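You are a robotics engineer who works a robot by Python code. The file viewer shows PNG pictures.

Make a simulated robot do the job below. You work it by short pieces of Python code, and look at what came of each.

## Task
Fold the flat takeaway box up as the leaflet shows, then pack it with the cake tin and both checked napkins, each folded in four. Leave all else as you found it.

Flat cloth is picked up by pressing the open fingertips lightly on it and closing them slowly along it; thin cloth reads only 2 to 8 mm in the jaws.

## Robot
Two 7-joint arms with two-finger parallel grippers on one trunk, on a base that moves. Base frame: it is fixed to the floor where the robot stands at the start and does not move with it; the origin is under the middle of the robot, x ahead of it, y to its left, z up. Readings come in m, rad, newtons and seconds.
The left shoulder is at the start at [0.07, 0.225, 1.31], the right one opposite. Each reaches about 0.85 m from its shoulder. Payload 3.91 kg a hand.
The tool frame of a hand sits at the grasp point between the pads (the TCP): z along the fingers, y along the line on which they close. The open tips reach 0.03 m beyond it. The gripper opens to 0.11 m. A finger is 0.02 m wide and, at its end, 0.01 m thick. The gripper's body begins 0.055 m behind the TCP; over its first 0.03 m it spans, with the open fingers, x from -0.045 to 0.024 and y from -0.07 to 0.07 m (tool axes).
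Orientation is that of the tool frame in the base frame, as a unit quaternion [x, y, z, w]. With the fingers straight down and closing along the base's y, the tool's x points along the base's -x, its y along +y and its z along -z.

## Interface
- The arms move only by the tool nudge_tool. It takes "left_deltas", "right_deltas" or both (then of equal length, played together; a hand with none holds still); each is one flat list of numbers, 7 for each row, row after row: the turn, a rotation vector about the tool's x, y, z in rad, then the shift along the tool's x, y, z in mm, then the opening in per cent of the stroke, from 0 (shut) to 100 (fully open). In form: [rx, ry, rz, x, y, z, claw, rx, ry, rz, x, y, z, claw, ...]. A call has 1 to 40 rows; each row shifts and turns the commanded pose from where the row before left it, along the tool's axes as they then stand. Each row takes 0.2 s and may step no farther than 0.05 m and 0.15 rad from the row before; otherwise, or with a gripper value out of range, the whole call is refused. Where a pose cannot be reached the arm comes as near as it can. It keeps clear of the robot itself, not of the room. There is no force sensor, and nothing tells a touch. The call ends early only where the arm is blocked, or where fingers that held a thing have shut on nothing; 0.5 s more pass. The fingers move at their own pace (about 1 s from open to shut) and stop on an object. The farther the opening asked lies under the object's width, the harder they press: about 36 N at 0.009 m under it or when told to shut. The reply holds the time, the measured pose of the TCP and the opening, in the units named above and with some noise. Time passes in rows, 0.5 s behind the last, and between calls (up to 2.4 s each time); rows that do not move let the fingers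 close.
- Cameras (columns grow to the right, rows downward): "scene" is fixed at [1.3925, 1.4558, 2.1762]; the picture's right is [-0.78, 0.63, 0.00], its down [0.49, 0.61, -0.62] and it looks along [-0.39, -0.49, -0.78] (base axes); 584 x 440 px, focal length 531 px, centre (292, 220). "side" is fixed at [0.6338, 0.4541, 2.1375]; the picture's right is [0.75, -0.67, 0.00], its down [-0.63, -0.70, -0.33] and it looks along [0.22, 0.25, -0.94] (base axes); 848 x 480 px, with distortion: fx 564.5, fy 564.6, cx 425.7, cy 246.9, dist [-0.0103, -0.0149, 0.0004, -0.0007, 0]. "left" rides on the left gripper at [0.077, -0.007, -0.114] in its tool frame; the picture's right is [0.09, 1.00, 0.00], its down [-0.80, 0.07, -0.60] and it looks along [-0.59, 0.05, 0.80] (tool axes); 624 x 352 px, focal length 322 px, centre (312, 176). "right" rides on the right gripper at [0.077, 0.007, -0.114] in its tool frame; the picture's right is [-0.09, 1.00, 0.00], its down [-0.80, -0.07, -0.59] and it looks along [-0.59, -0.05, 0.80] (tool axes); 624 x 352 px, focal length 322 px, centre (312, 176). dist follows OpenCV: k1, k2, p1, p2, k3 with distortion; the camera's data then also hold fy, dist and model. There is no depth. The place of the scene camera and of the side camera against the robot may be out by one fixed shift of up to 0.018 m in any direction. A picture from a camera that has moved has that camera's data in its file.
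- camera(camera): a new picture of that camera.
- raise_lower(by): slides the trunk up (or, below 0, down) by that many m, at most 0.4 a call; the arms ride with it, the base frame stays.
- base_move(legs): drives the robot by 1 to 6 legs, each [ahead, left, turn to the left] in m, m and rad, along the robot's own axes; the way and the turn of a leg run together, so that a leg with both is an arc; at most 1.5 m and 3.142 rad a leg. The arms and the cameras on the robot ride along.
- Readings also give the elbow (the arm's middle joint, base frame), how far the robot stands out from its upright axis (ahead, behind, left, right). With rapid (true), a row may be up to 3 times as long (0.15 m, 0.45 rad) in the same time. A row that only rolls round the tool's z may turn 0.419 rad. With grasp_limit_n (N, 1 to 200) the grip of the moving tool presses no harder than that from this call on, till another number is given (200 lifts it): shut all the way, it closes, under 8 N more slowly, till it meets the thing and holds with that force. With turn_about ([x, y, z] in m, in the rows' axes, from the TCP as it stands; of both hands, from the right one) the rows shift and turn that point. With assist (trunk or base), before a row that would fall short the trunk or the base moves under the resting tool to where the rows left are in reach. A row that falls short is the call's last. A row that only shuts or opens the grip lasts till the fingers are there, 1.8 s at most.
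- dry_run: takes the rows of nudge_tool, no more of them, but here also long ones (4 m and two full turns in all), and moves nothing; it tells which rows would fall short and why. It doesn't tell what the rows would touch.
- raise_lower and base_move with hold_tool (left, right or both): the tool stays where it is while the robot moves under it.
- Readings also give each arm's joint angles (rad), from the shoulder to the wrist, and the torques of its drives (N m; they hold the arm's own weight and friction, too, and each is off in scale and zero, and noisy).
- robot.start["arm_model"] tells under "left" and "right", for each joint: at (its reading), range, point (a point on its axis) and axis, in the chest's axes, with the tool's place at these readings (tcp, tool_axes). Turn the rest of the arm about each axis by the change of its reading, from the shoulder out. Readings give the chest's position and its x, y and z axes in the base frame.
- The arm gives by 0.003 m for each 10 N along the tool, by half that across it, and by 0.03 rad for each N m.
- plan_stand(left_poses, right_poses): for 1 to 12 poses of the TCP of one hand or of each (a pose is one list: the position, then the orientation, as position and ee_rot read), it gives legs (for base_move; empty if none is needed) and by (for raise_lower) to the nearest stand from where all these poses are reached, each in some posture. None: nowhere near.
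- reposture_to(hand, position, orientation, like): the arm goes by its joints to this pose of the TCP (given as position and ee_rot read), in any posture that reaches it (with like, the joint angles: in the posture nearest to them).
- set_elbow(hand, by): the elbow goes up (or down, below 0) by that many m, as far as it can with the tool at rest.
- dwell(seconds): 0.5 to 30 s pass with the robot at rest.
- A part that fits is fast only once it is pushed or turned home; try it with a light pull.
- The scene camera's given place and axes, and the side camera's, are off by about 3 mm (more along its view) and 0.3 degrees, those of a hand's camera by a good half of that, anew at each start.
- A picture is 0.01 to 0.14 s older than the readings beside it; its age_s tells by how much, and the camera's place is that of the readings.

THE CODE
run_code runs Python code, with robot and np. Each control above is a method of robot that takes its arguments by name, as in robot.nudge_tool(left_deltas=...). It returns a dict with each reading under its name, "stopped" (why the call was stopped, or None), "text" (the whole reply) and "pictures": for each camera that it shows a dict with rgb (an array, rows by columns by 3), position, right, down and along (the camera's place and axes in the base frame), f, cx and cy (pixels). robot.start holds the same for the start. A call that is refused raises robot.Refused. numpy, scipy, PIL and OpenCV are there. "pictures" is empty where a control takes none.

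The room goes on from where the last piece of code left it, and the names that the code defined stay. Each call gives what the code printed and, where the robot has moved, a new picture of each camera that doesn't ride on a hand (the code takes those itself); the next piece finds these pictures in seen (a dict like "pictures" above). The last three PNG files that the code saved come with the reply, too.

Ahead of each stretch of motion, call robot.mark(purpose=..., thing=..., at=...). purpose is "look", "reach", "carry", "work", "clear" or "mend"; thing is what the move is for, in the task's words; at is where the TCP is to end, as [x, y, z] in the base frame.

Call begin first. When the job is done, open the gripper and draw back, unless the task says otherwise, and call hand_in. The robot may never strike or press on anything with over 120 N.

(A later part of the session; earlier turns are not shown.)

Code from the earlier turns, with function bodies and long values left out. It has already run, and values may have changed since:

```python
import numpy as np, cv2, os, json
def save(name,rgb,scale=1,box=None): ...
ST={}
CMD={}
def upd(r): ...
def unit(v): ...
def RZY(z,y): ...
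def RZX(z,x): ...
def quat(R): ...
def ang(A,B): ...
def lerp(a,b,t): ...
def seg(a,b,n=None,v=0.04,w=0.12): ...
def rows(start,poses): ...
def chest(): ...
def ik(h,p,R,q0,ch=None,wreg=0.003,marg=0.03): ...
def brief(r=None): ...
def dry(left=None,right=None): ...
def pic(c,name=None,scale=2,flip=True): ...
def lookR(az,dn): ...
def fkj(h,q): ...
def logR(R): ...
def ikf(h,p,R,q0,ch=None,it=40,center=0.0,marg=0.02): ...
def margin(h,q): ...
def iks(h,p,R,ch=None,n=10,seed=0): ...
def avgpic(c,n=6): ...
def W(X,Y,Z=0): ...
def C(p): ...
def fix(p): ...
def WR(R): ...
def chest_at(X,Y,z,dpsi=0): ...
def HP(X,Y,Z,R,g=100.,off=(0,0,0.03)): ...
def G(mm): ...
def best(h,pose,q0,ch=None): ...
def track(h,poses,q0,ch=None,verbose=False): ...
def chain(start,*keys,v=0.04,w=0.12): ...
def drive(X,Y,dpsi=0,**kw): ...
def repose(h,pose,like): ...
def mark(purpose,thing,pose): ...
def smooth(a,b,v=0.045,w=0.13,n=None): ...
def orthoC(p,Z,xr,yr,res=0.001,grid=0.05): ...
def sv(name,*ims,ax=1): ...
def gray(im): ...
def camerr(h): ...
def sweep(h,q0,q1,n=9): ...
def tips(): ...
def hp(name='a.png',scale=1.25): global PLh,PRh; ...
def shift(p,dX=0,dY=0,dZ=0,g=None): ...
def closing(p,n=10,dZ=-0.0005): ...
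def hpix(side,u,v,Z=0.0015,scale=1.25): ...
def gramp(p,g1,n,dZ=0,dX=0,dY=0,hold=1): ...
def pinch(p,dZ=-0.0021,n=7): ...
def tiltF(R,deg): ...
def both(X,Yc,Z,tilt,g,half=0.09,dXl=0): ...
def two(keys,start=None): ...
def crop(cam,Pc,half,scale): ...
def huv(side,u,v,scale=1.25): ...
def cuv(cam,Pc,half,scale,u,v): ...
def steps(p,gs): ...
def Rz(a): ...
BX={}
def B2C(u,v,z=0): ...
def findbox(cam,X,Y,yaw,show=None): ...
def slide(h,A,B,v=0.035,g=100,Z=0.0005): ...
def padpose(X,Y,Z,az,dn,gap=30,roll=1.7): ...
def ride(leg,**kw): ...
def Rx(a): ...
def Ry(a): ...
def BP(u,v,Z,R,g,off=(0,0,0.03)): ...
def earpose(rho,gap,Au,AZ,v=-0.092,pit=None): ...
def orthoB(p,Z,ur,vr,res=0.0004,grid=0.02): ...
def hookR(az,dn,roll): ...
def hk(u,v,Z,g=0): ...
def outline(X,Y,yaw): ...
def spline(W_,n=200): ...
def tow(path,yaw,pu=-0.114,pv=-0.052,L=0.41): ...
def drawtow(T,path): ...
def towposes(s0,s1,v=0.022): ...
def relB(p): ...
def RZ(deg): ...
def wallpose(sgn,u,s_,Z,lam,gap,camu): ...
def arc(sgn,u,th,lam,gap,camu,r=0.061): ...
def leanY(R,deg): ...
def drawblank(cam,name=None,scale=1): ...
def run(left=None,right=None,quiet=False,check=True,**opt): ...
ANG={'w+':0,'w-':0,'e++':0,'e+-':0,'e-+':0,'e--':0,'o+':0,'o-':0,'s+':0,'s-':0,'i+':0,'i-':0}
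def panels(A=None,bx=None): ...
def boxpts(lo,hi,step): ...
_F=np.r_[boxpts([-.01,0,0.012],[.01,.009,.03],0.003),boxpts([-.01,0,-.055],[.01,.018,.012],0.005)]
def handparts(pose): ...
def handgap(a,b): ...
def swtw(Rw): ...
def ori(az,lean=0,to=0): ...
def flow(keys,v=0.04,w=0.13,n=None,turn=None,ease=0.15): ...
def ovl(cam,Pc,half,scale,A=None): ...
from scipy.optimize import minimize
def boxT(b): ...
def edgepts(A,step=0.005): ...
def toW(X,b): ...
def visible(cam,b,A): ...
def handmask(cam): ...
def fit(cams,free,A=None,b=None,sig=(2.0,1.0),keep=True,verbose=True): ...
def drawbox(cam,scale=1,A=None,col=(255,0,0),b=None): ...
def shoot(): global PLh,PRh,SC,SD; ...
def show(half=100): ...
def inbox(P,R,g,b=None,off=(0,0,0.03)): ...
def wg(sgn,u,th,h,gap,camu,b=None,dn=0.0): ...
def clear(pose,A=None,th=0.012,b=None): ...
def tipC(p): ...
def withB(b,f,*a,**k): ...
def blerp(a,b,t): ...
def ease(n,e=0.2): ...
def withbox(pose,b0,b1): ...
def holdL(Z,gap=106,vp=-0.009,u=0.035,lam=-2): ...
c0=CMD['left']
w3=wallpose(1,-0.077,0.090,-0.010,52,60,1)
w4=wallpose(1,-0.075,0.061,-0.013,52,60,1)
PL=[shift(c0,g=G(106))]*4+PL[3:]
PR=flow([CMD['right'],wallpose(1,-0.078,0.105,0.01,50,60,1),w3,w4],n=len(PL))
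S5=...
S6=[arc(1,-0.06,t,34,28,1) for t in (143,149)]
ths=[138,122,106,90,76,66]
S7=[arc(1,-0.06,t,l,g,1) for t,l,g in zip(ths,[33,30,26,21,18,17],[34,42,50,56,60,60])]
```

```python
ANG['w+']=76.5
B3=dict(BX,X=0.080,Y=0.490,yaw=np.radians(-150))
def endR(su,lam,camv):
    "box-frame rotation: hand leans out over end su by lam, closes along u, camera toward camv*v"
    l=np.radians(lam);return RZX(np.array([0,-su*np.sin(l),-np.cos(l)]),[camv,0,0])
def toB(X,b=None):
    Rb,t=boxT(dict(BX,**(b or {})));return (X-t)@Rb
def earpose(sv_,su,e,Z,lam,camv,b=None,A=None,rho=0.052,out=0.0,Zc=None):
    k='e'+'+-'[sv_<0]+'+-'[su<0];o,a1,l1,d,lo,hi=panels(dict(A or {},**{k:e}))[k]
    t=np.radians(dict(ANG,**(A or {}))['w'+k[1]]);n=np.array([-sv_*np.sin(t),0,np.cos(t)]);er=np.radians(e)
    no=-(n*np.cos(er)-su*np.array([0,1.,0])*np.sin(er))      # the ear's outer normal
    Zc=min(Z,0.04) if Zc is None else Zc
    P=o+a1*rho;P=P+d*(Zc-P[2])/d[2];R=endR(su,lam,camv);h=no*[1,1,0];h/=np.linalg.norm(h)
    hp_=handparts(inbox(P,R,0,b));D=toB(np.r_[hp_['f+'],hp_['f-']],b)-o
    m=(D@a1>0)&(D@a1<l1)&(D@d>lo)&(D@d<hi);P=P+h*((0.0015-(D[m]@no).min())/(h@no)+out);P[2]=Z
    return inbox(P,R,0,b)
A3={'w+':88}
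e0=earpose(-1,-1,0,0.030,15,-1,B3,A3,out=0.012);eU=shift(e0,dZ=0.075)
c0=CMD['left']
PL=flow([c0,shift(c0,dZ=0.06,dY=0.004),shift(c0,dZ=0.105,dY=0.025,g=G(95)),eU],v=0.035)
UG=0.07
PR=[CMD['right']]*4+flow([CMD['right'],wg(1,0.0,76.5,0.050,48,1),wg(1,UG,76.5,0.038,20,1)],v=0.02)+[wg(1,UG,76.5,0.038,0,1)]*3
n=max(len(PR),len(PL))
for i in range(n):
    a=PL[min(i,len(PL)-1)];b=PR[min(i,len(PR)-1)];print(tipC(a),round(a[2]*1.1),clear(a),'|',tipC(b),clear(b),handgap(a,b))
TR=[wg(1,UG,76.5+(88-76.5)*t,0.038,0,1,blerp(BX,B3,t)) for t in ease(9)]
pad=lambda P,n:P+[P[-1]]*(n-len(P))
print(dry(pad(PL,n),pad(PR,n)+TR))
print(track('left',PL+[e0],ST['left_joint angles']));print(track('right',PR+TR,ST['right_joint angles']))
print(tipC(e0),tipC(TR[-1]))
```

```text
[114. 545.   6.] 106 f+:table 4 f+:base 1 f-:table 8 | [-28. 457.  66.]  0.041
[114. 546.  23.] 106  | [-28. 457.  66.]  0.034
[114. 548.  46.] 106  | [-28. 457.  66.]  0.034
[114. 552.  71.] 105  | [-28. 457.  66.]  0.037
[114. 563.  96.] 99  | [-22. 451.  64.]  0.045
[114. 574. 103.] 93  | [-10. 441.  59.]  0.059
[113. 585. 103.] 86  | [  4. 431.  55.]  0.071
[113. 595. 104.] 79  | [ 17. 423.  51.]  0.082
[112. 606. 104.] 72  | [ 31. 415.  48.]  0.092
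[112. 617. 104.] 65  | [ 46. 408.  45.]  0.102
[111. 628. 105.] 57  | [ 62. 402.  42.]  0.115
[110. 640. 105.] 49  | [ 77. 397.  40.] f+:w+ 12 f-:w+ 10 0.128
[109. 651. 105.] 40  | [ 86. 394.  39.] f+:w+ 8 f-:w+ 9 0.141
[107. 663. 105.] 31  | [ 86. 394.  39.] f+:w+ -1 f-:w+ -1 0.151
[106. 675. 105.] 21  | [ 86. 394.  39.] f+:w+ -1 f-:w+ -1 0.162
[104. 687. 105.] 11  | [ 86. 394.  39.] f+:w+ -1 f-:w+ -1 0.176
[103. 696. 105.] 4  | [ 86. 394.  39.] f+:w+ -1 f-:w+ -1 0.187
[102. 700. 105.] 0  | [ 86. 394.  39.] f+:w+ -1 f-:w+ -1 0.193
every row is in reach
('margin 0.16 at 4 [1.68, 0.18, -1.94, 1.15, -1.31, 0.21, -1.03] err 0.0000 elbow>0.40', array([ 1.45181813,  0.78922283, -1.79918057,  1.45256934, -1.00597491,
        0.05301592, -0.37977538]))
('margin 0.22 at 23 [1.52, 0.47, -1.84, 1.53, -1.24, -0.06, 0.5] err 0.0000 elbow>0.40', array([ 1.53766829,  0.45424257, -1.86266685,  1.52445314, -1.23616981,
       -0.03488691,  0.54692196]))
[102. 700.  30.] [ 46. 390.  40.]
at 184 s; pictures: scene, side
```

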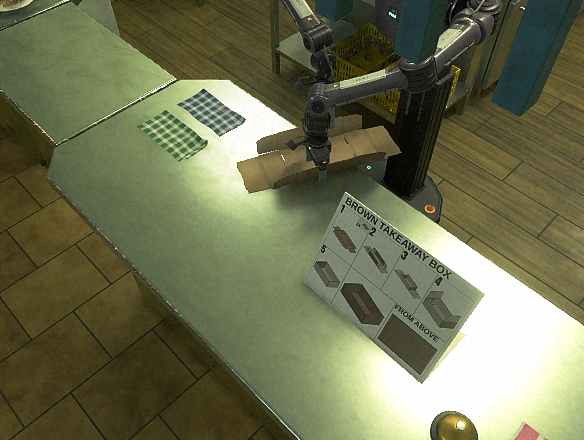

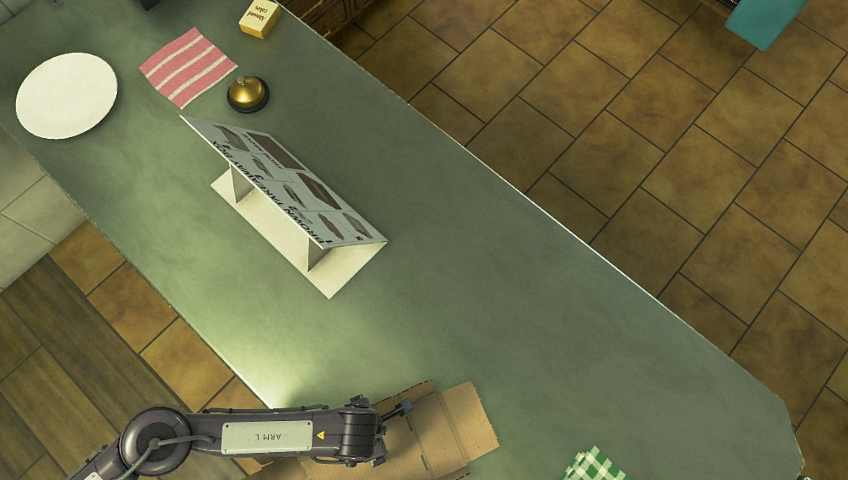

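```python
mark('reach','second long wall of the box (to hold it)',PR[-1])
r=run(PL,PR)
shoot();fit([SC,SD,PLh,PRh],['X','Y','yaw','w-'],sig=(2,0.8))
if 0.001<ST['right_finger_gap']<0.005:
    Bg=dict(BX)
    g_=wg(1,UG,76.5,0.038,0,1)
    print('grip off model',(CMD['right'][0]-g_[0]).round(4))
    TR=[wg(1,UG,76.5+(88-76.5)*t,0.038,0,1,blerp(Bg,B3,t)) for t in ease(9)]
    off=(CMD['right'][0]-g_[0]);TR=[(p[0]+off*(1-t),p[1],p[2]) for p,t in zip(TR,ease(9))]
    mark('carry','takeaway box (turn its end to the left hand)',TR[-1])
    r=run(None,TR);BX.update(B3);ANG['w+']=88
    shoot();fit([SC,SD,PLh,PRh],['X','Y','yaw','w-','w+'],sig=(2,0.8))
show()
```

```text
left [0.5333 0.7128 1.0142] err [-0.1  0.3  0.2] ang 0.002 gap 0.0 q [1.639, 0.841, -1.82, 1.585, -1.114, 0.115, -0.283] tq [12.45, -1.05, 7.18, 0.03, 0.51, -0.06, 0.11]
right [0.5479 0.3931 0.9485] err [-0.3 -0.9  0.7] ang 0.007 gap 0.002 q [1.56, 0.569, -1.927, 1.527, -0.976, 0.045, -0.175] tq [20.08, -1.4, 9.49, -0.76, 0.3, -0.37, -0.19]
t 188.4 base [0.0017, 0.4525, 0.095] chest z 1.3187 out [0.62, 0.26, 0.51, 0.45]
{'X': 59.1, 'Y': 500.9, 'yaw': -114.7, 'w-': 71.3}
grip off model [-0.0005  0.0015  0.    ]
left [0.5331 0.7128 1.0142] err [-0.3  0.3  0.2] ang 0.002 gap 0.0 q [1.639, 0.841, -1.82, 1.585, -1.114, 0.115, -0.283] tq [12.22, -0.95, 7.02, -0.02, 0.62, 0.03, 0.07]
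right [0.5101 0.3917 0.9502] err [-0.5 -0.   0.5] ang 0.006 gap 0.002 q [1.517, 0.485, -1.831, 1.557, -1.248, -0.07, 0.548] tq [19.1, -1.24, 9.1, -0.68, -0.33, -0.38, -0.22]
t 190.6 base [0.0017, 0.4525, 0.095] chest z 1.3188 out [0.62, 0.26, 0.51, 0.42]
{'X': 81.7, 'Y': 488.0, 'yaw': -150.0, 'w-': 70.9, 'w+': 85.1}
at 191 s; pictures: scene, side, b.png, c.png, a.png
```

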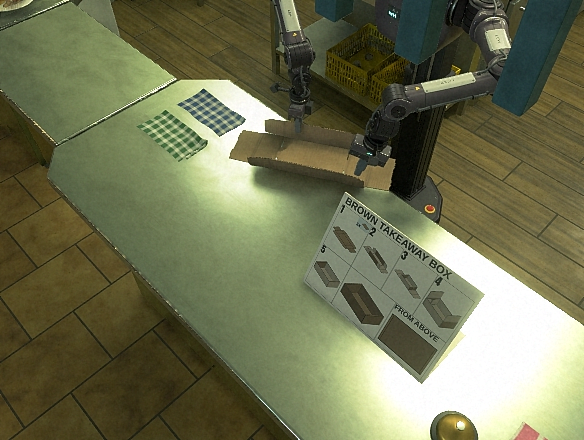

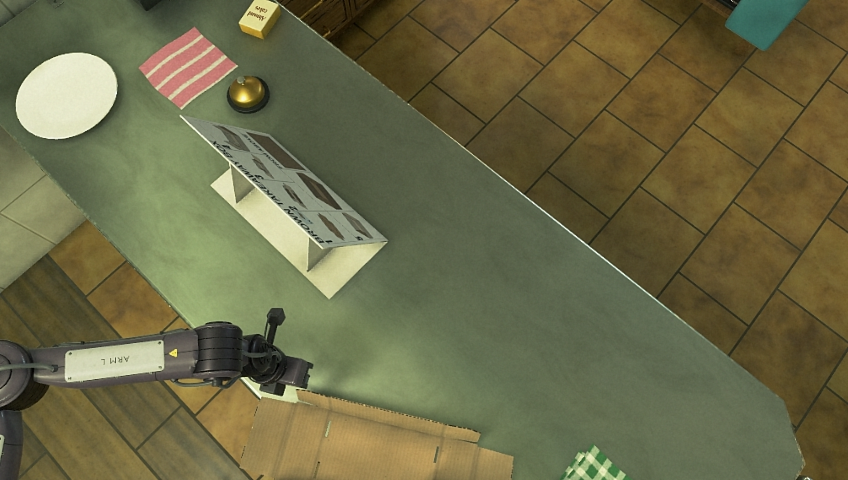

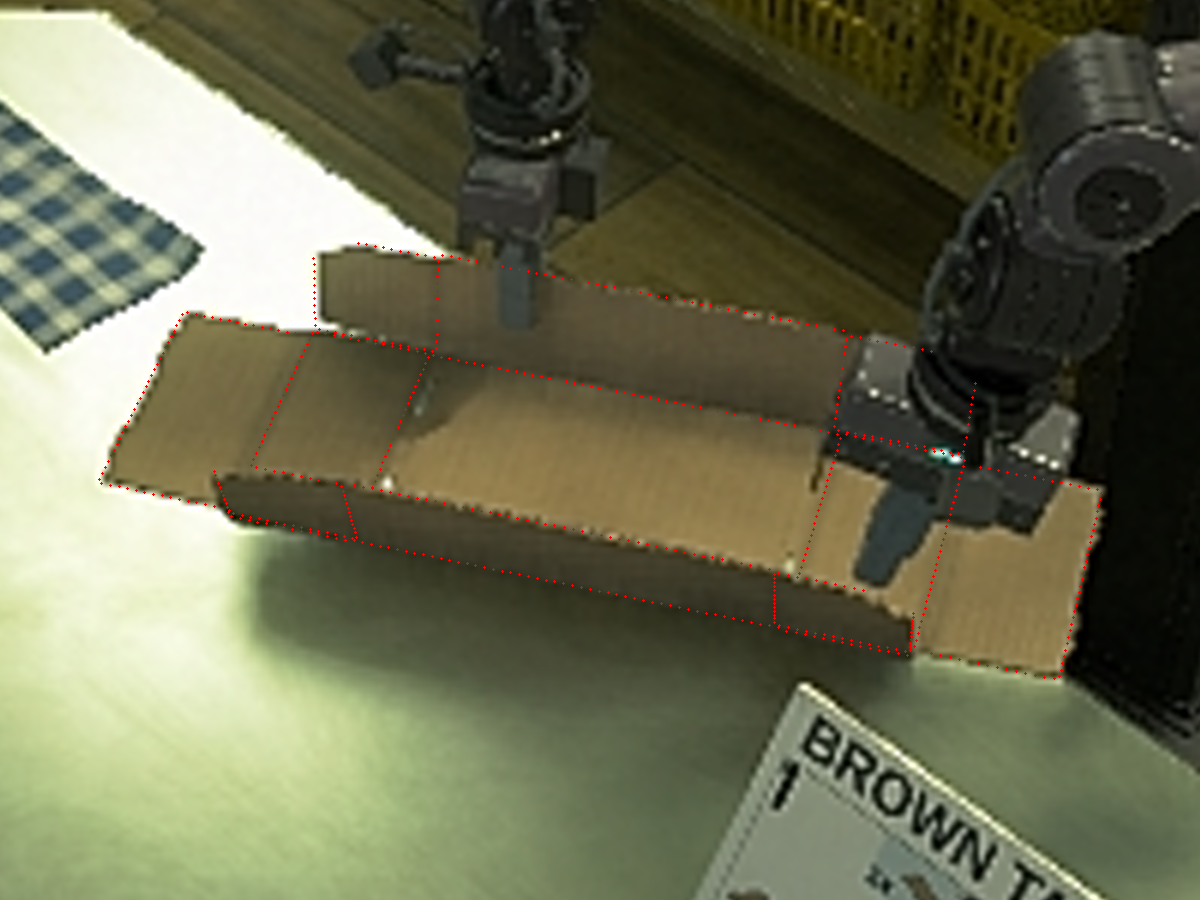

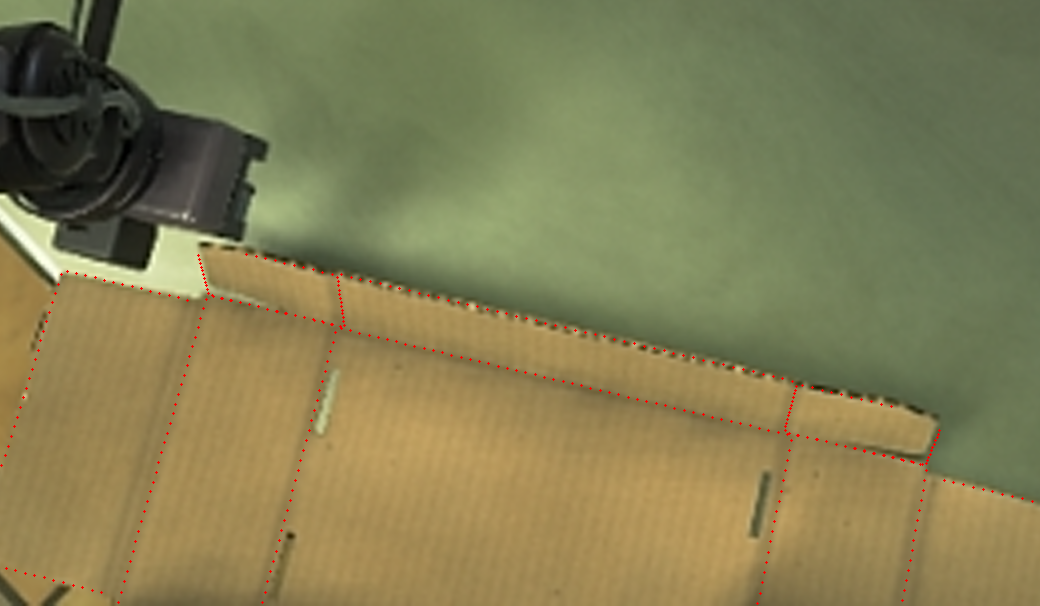

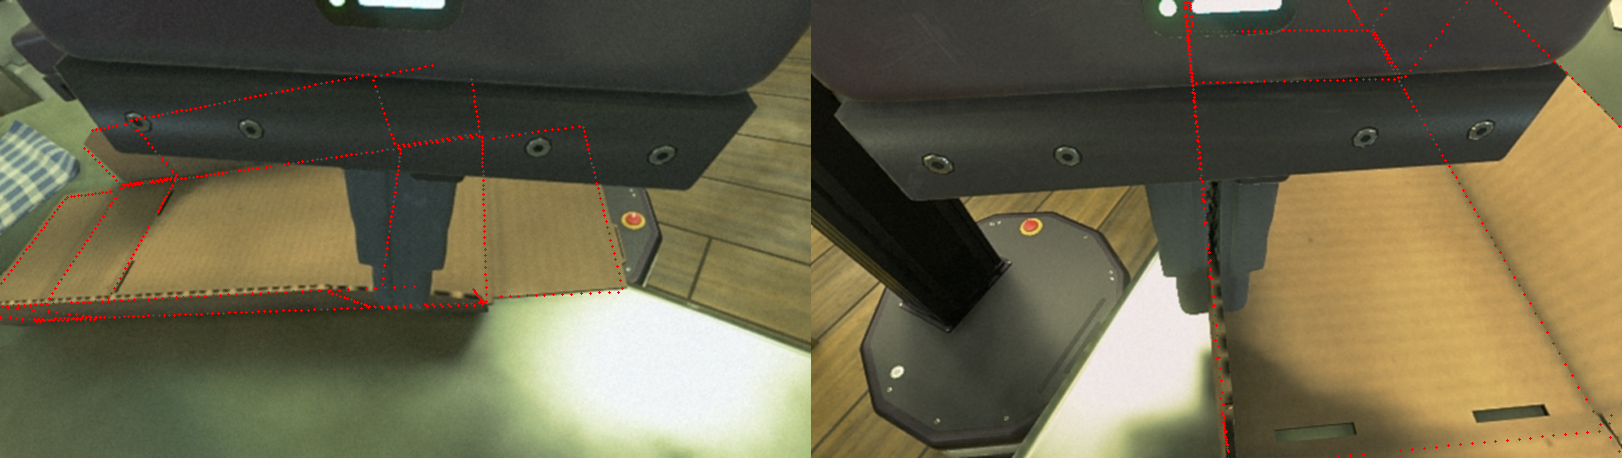

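```python
ANG['w+']=87
e0=earpose(-1,-1,0,0.030,15,-1,out=0.008)
PD=flow([CMD['left'],shift(e0,dZ=0.03),e0],v=0.03)
es=[8,24,42,60,78,95,110,123,132]
E1=[earpose(-1,-1,e,0.030,15,-1) for e in es]
for p in PD: print(tipC(p),clear(p))
for e,p in zip(es,E1): print(e,tipC(p),toB(C(p[0]+p[1][:,2]*0.03)).round(3),clear(p,{'e--':e}),handgap(p,CMD['right']))
mark('work','fold in the ears of the box',E1[-1])
r=run(PD+E1)
shoot();fit([SC,SD,PLh,PRh],['X','Y','yaw','w-','e--'],A={'e--':125,'w-':66},sig=(3,1.5,0.8));show()
```

```text
[103. 698.  86.] 
[103. 697.  68.] f+:e-- 11 f-:e-- 11
[103. 697.  49.] f+:e-- 11 f-:e-- 11
[103. 697.  30.] f+:e-- 11 f-:e-- 11
8 [ 88. 693.  30.] [-0.108 -0.174  0.03 ] f+:e-- 2 f-:e-- 4 0.169
24 [ 72. 688.  30.] [-0.091 -0.178  0.03 ] f+:e-- 1 f-:e-- 8 0.166
42 [ 54. 674.  30.] [-0.069 -0.175  0.03 ] f+:e-- 0 0.156
60 [ 44. 654.  30.] [-0.05  -0.163  0.03 ] f+:e-- -0 0.141
78 [ 41. 634.  30.] [-0.037 -0.146  0.03 ] f+:e-- -0 0.123
95 [ 45. 615.  30.] [-0.032 -0.128  0.03 ] f+:e-- -0 0.105
110 [ 52. 603.  30.] [-0.031 -0.114  0.03 ] f+:e-- 0 f-:e-- 9 0.091
123 [ 61. 593.  30.] [-0.034 -0.102  0.03 ] f+:e-- 0 f-:e-- 7 0.079
132 [ 67. 589.  30.] [-0.038 -0.094  0.03 ] f+:e-- -0 f-:e-- 6 0.072
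left [0.5087 0.5982 0.9384] err [-0.2 -0.5 -0.6] ang 0.001 gap 0.0 q [1.454, 0.616, -1.813, 1.606, -0.998, -0.089, -0.086] tq [12.35, -0.16, 6.66, 0.16, 0.67, -0.11, 0.03]
right [0.5102 0.3908 0.9502] err [-0.4 -0.9  0.5] ang 0.004 gap 0.002 q [1.517, 0.485, -1.833, 1.557, -1.25, -0.068, 0.548] tq [18.5, -1.76, 8.74, -0.07, -0.1, -0.25, -0.12]
t 194.2 base [0.0017, 0.4525, 0.095] chest z 1.3184 out [0.59, 0.26, 0.46, 0.42]
{'X': 81.9, 'Y': 488.6, 'yaw': -150.1, 'w-': 77.7, 'e--': 129.3}
at 194 s; pictures: scene, side, b.png, c.png, a.png
```

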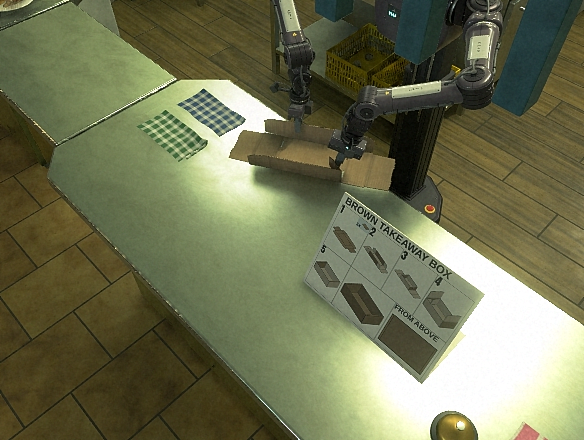

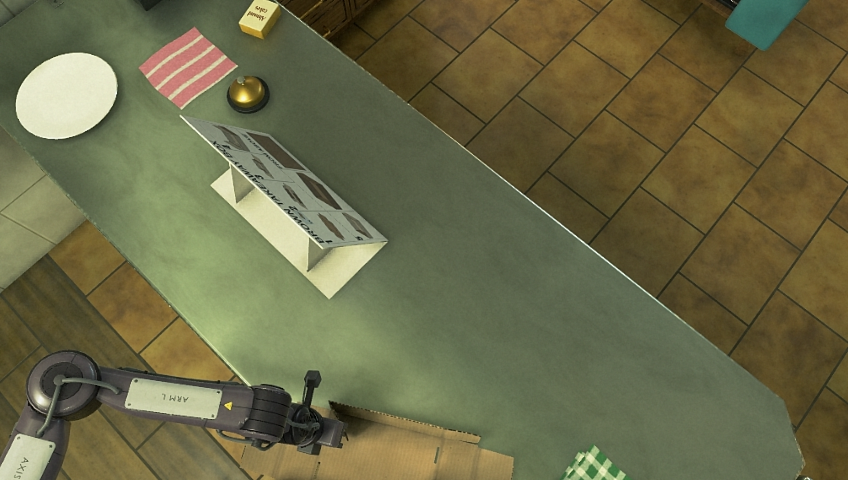

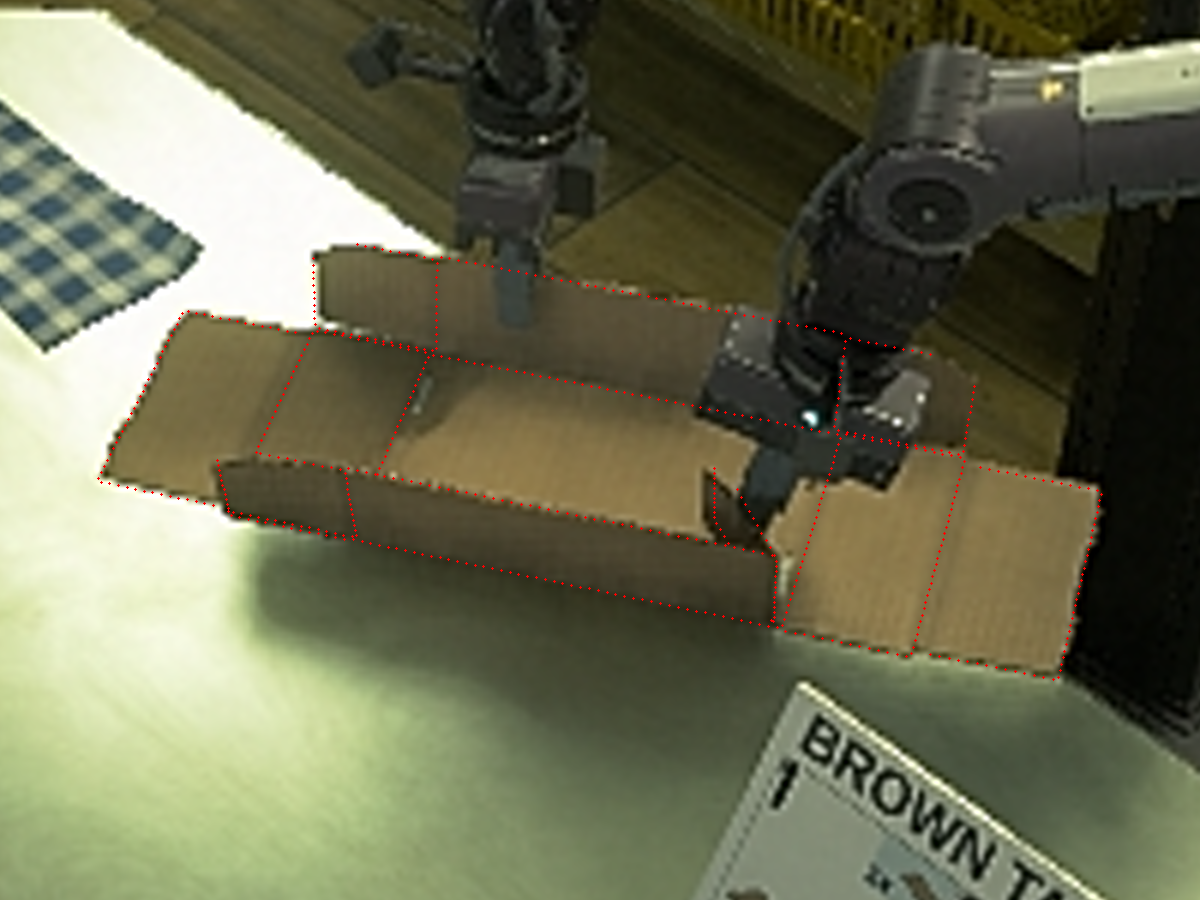

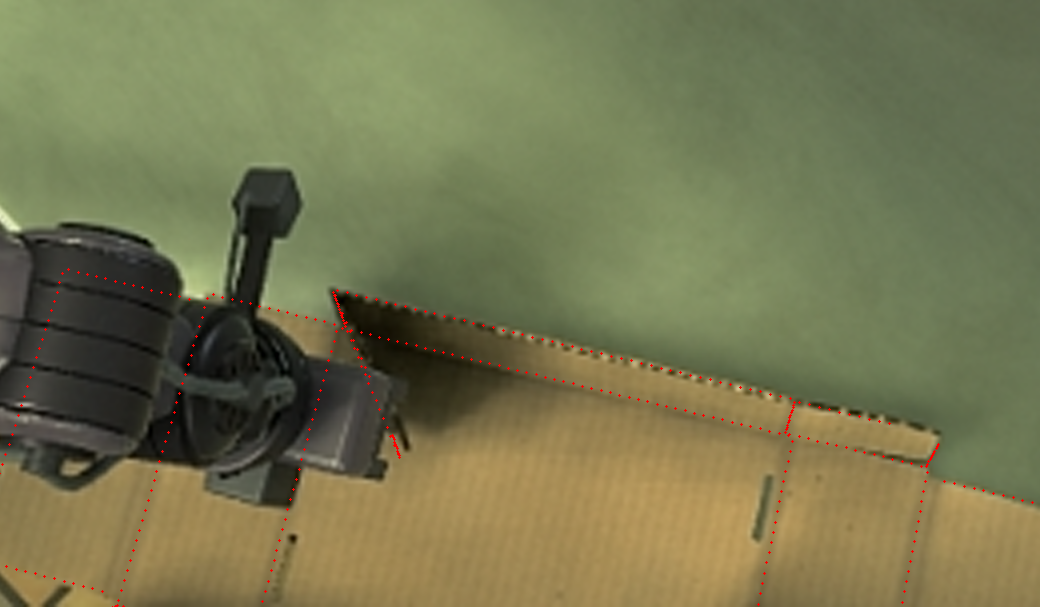

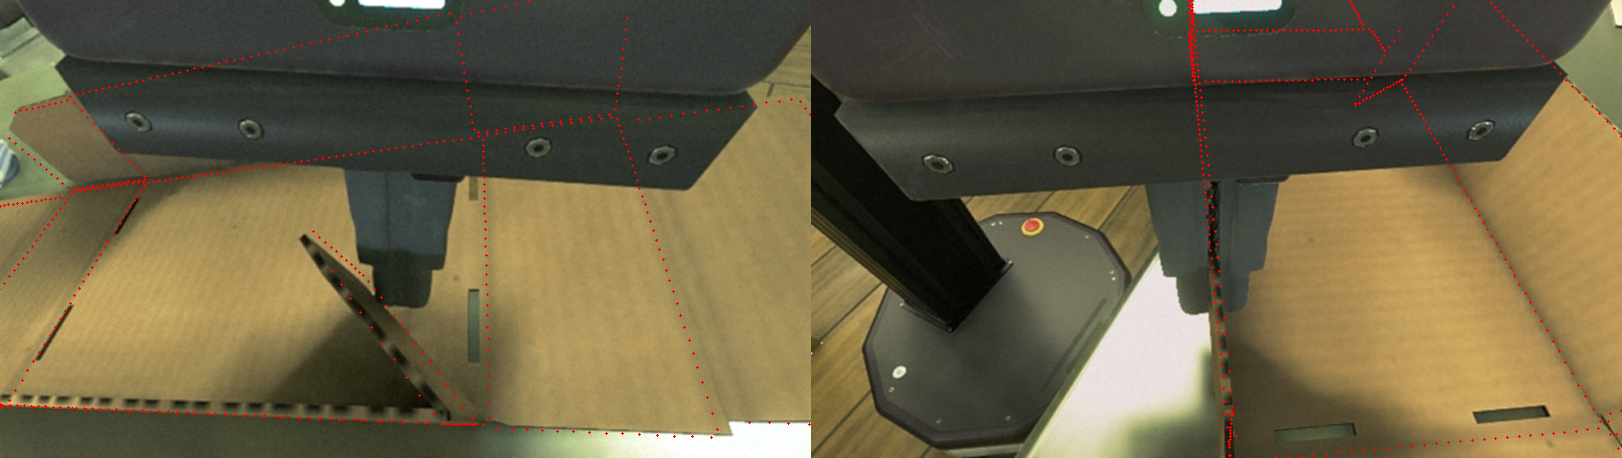

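```python
ANG['w-']=74;ANG['e--']=68
k1=earpose(-1,-1,100,0.036,15,-1,rho=0.056);k2=inbox([-0.005,-0.165,0.060],endR(-1,15,-1),0)
k3=inbox([0.045,-0.175,0.090],endR(-1,15,-1),0);k4=inbox([0.092,-0.174,0.085],endR(-1,15,-1),0)
e0=earpose(1,-1,0,0.032,15,-1,out=0.008)
P1=flow([CMD['left'],k1,k2,k3,k4,shift(e0,dZ=0.025),e0],v=0.028)
es=[8,24,42,60,78,95,110,123,133]
E2=[earpose(1,-1,e,0.032,15,-1) for e in es]
for p in P1: print(tipC(p),toB(C(p[0]+p[1][:,2]*0.03)).round(3),clear(p))
for e,p in zip(es,E2): print(e,tipC(p),toB(C(p[0]+p[1][:,2]*0.03)).round(3),clear(p,{'e+-':e}),handgap(p,CMD['right']))
print(dry(P1+E2))
```

```text
[ 60. 596.  31.] [-0.035 -0.104  0.031] f-:e-- 2
[ 44. 610.  36.] [-0.028 -0.124  0.036] f+:e-- 4 f-:e-- -1
[ 27. 623.  45.] [-0.02  -0.144  0.045] f+:e-- -1 f-:e-- -1
[ 10. 633.  57.] [-0.009 -0.161  0.057] f+:e-- 5
[ -8. 633.  69.] [ 0.006 -0.17   0.069] 
[-27. 626.  84.] [ 0.026 -0.174  0.084] 
[-46. 617.  90.] [ 0.047 -0.175  0.09 ] 
[-68. 605.  89.] [ 0.072 -0.176  0.089] 
[-84. 594.  85.] [ 0.092 -0.174  0.085] f+:e+- 12 f-:e+- 10
[-90. 587.  65.] [ 0.1   -0.171  0.065] f+:e+- 7 f-:e+- 7
[-91. 586.  42.] [ 0.101 -0.171  0.042] f+:e+- 8 f-:e+- 8
[-91. 586.  32.] [ 0.101 -0.171  0.032] f+:e+- 8 f-:e+- 8
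8 [-79. 595.  32.] [ 0.087 -0.172  0.032] f+:e+- 0 f-:e+- 3 0.149
24 [-68. 602.  32.] [ 0.074 -0.173  0.032] f+:e+- -0 f-:e+- 6 0.15
42 [-53. 606.  32.] [ 0.058 -0.169  0.032] f+:e+- 0 f-:e+- 9 0.147
60 [-36. 606.  32.] [ 0.044 -0.16   0.032] f+:e+- 0 f-:e+- 12 0.137
78 [-18. 599.  32.] [ 0.032 -0.145  0.032] f+:e+- -0 0.122
95 [ -5. 587.  32.] [ 0.026 -0.129  0.032] f+:e+- -0 0.106
110 [  2. 577.  32.] [ 0.025 -0.116  0.032] f+:e+- 0 f-:e+- 12 0.094
123 [  7. 566.  32.] [ 0.027 -0.104  0.032] f+:e+- -0 f-:e+- 10 0.082
133 [  8. 556.  32.] [ 0.03  -0.095  0.032] f+:e+- 0 f-:e+- 9 0.073
every row is in reach
at 194 s; pictures: scene, side
```

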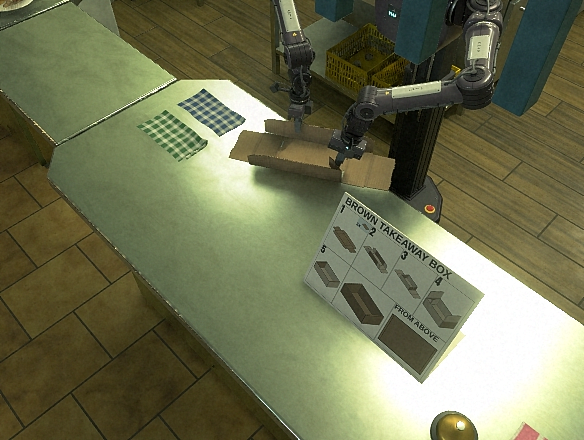

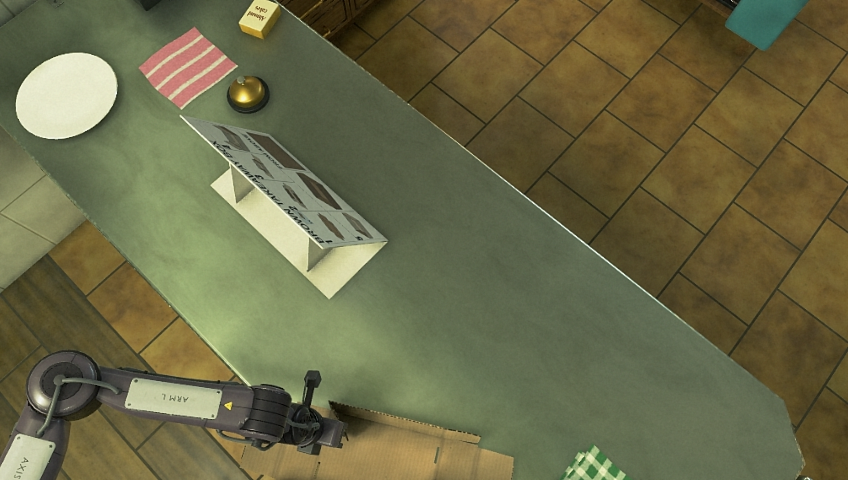

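```python
k4=inbox([0.096,-0.174,0.088],endR(-1,15,-1),0);e0=earpose(1,-1,0,0.032,15,-1,out=0.010)
P1=flow([CMD['left'],k1,k2,k3,k4,shift(e0,dZ=0.025),e0],v=0.028)
mark('work','fold in the ears of the box',E2[-1])
r=run(P1+E2)
shoot();fit([SC,SD,PLh,PRh],['X','Y','yaw','w-','e--','e+-'],A={'e+-':130,'e--':66},sig=(3,1.5,0.8));show()
```

```text
left [0.4539 0.5611 0.9406] err [ 0.4  0.1 -0.4] ang 0.005 gap 0.0 q [1.436, 0.62, -1.803, 1.808, -1.028, -0.209, 0.08] tq [10.76, -0.58, 6.5, 1.31, 0.94, -0.14, 0.08]
right [0.5103 0.3906 0.9502] err [-0.3 -1.1  0.5] ang 0.008 gap 0.002 q [1.52, 0.487, -1.829, 1.56, -1.251, -0.068, 0.552] tq [18.47, -2.26, 9.04, 0.29, -0.15, 0.02, -0.34]
t 199.0 base [0.0017, 0.4525, 0.095] chest z 1.3165 out [0.56, 0.26, 0.45, 0.42]
{'X': 80.7, 'Y': 489.7, 'yaw': -150.6, 'w-': 70.3, 'e--': 68.0, 'e+-': 132.9}
at 199 s; pictures: scene, side, b.png, c.png, a.png
```

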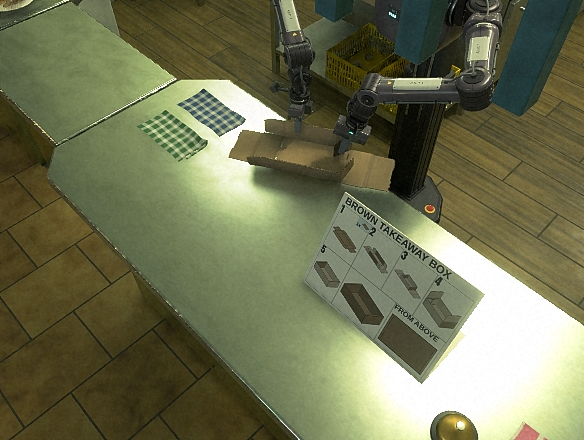

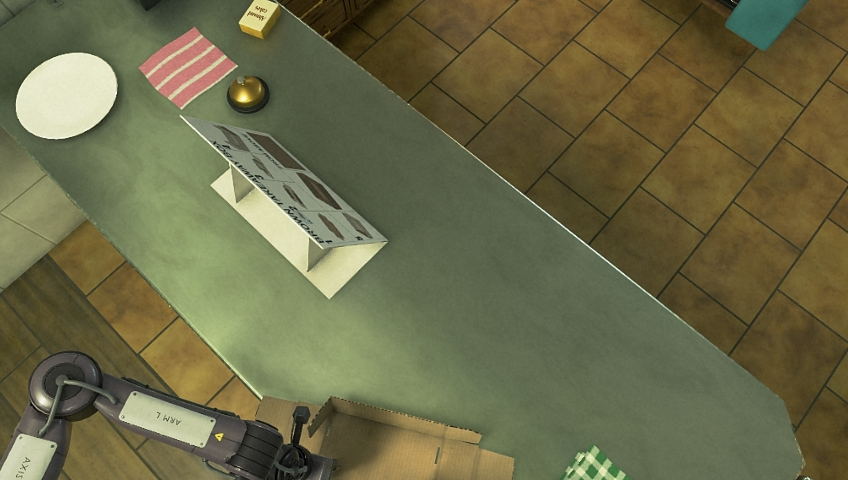

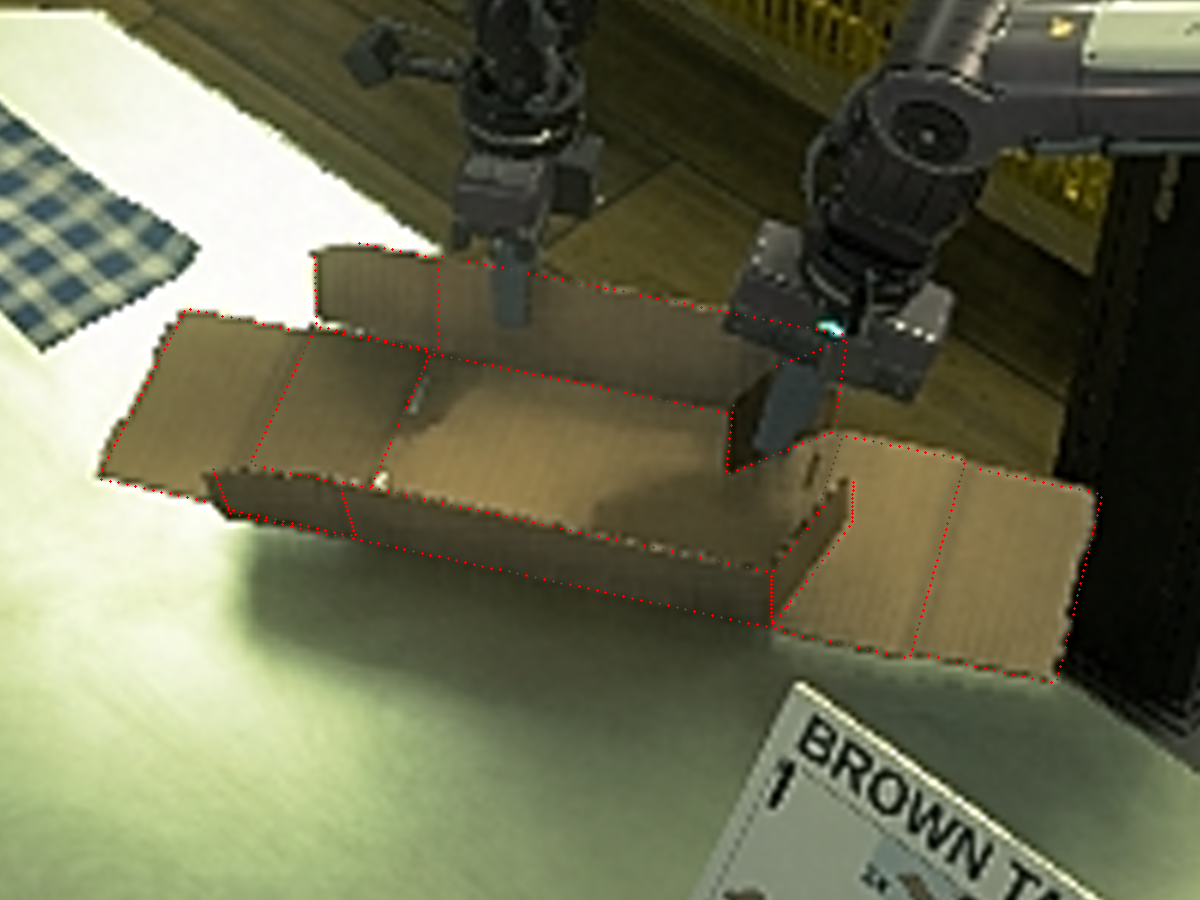

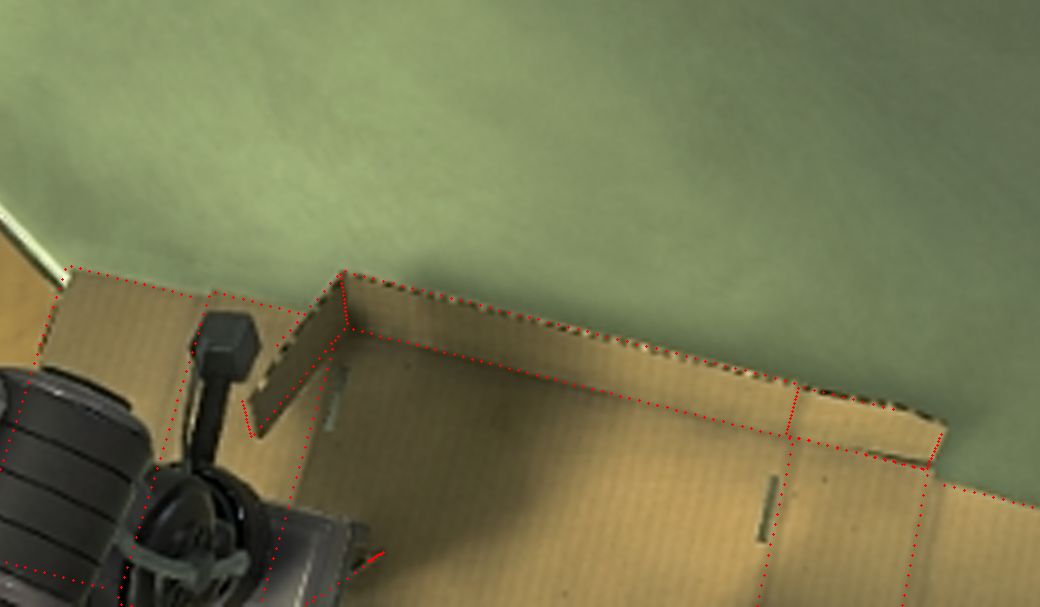

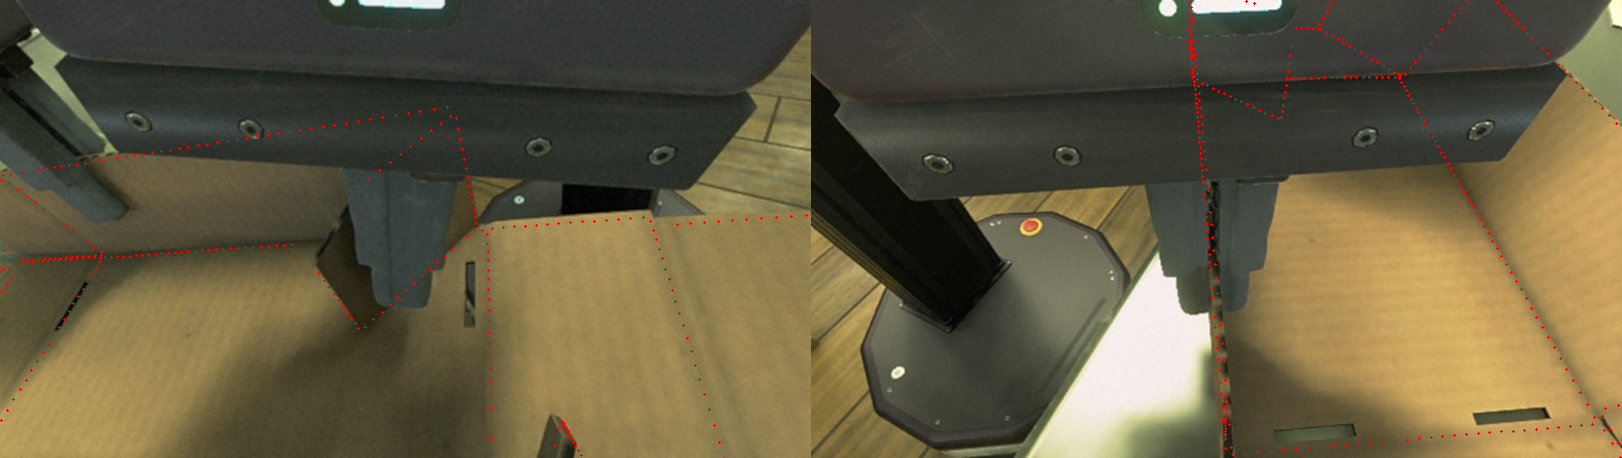

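```python
print(np.unique(_F[:,1:].round(3),axis=0)[::6].tolist())
def flap(su,a,z,lam,gap,ref,camv=-1,v=-0.008,b=None):
    R=endR(su,lam,camv);oy=np.sign(R[1,1]*su)      # tool y sign of the outer finger
    return inbox([v,su*(0.123+a),z],R,gap,b,off=(0,(oy if ref=='out' else -oy)*gap/2000,0.03))
def side2(pose,su,b=None):
    hp_=handparts(pose);out={}
    for k,X in hp_.items():
        Y=toB(X,b);out[k]=np.unique(np.c_[su*Y[:,1]-0.123,Y[:,2]].round(4),axis=0)
    return out
LO,LS,LI=0.0715,0.007,0.073
def chain2(x):
    t=np.cumsum(np.radians(x));P=[np.array([0,0.0017])]
    for L,a in zip((LO,LS,LI),t): P.append(P[-1]+L*np.array([np.cos(a),np.sin(a)]))
    return np.array(P),t
def simflap(poses,su,x0=(0,0,0),mx=None,kr=1.0,draw=None):
    x=np.array(x0,float);mx=np.array(x0 if mx is None else mx,float);out=[]
    for p in poses:
        S=side2(p,su);pts=np.r_[S['f+'],S['f-']]
        def E(x):
            m=np.maximum(mx,x);r0=np.maximum(0,0.564*(mx-13.2));e=0
            for j,k in enumerate((1,kr,kr)):
                a=min(x[j],mx[j]);e+=k*0.5*(a-r0[j])**2
                if x[j]>mx[j]:
                    g=np.linspace(mx[j],x[j],6);e+=k*np.trapezoid(g-np.maximum(0,0.564*(g-13.2)),g)
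            e+=50*max(0,x[0]-91)**2+50*max(0,-x[0])**2*(0)
            P,t=chain2(x)
            for j,L in((0,LO),(2,LI)):
                d=np.array([np.cos(t[j]),np.sin(t[j])]);n=np.array([-d[1],d[0]]);D=pts-P[j];al=D@d;c=D@n+0.0015
                m=(al>0)&(al<L)&(c>0)&(c<(0.02 if j==2 else 0.012))
                if m.any(): e+=2e9*(c[m].max())**2
            return e
        x=minimize(E,x,method='Nelder-Mead',options=dict(initial_simplex=x+np.r_[np.zeros((1,3)),np.eye(3)*2],xatol=0.1,fatol=0.5)).x
        mx=np.maximum(mx,x);out.append((x.copy(),S))
    return out
def plotsim(out,name,every=1):
    out=out[::every];ims=[]
    for x,S in out:
        im=np.full((260,300,3),255,np.uint8);T=lambda q:(int(95+q[0]*1150),int(200-q[1]*1150))
        cv2.line(im,T((-0.08,0)),T((0.05,0)),(160,160,160),1);cv2.line(im,T((-0.0045,0.003)),T((-0.0045,0.083)),(0,160,0),1)
        for k,X in S.items():
            for q in X: cv2.circle(im,T(q),1,(0,0,255) if k!='body' else (120,120,120),-1)
        P,t=chain2(x)
        for a,b in zip(P,P[1:]): cv2.line(im,T(a),T(b),(200,100,0),2)
        cv2.putText(im,'%.0f %.0f %.0f'%tuple(x),(5,250),0,0.5,(0,0,0));ims.append(im)
    while len(ims)%5: ims.append(np.full_like(ims[0],255))
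    save(name,np.concatenate([np.concatenate(ims[i:i+5],1) for i in range(0,len(ims),5)],0))
def F1(su,camv=-1,g=66):
    K=[(0.137,-0.020,60),(0.138,0.010,60),(0.126,0.045,60),(0.102,0.076,60),(0.070,0.098,60),(0.035,0.110,60),(0.0,0.114,60)]
    Ks=[flap(su,a,z,l,g,'in',camv) for a,z,l in K]+[flap(su,0.002,0.058,60,g,'out',camv)]
    return Ks
def F2(su,camv=-1):
    K=[(0.058,60,66),(0.060,45,62),(0.061,30,57),(0.060,16,53),(0.052,5,51),(0.040,0,48),(0.030,0,40),(0.024,0,28),(0.022,0,16)]
    return [flap(su,0.002,z,l,g,'out',camv) for z,l,g in K]
Pa=[F1(-1)[0]]+flow(F1(-1),v=0.008);Pb=flow(F2(-1),v=0.005,w=0.06)
o=simflap(Pa+Pb,-1);plotsim(o,'a.png',3);print(len(o))
```

```text
[[0.0, -0.055], [0.0, -0.026], [0.0, 0.002], [0.0, 0.024], [0.003, 0.021], [0.004, -0.045], [0.004, -0.017], [0.004, 0.012], [0.006, 0.027], [0.009, -0.036], [0.009, -0.007], [0.009, 0.018], [0.013, -0.05], [0.013, -0.022], [0.013, 0.007], [0.018, -0.036], [0.018, -0.007]]
67
at 199 s; pictures: a.png
```

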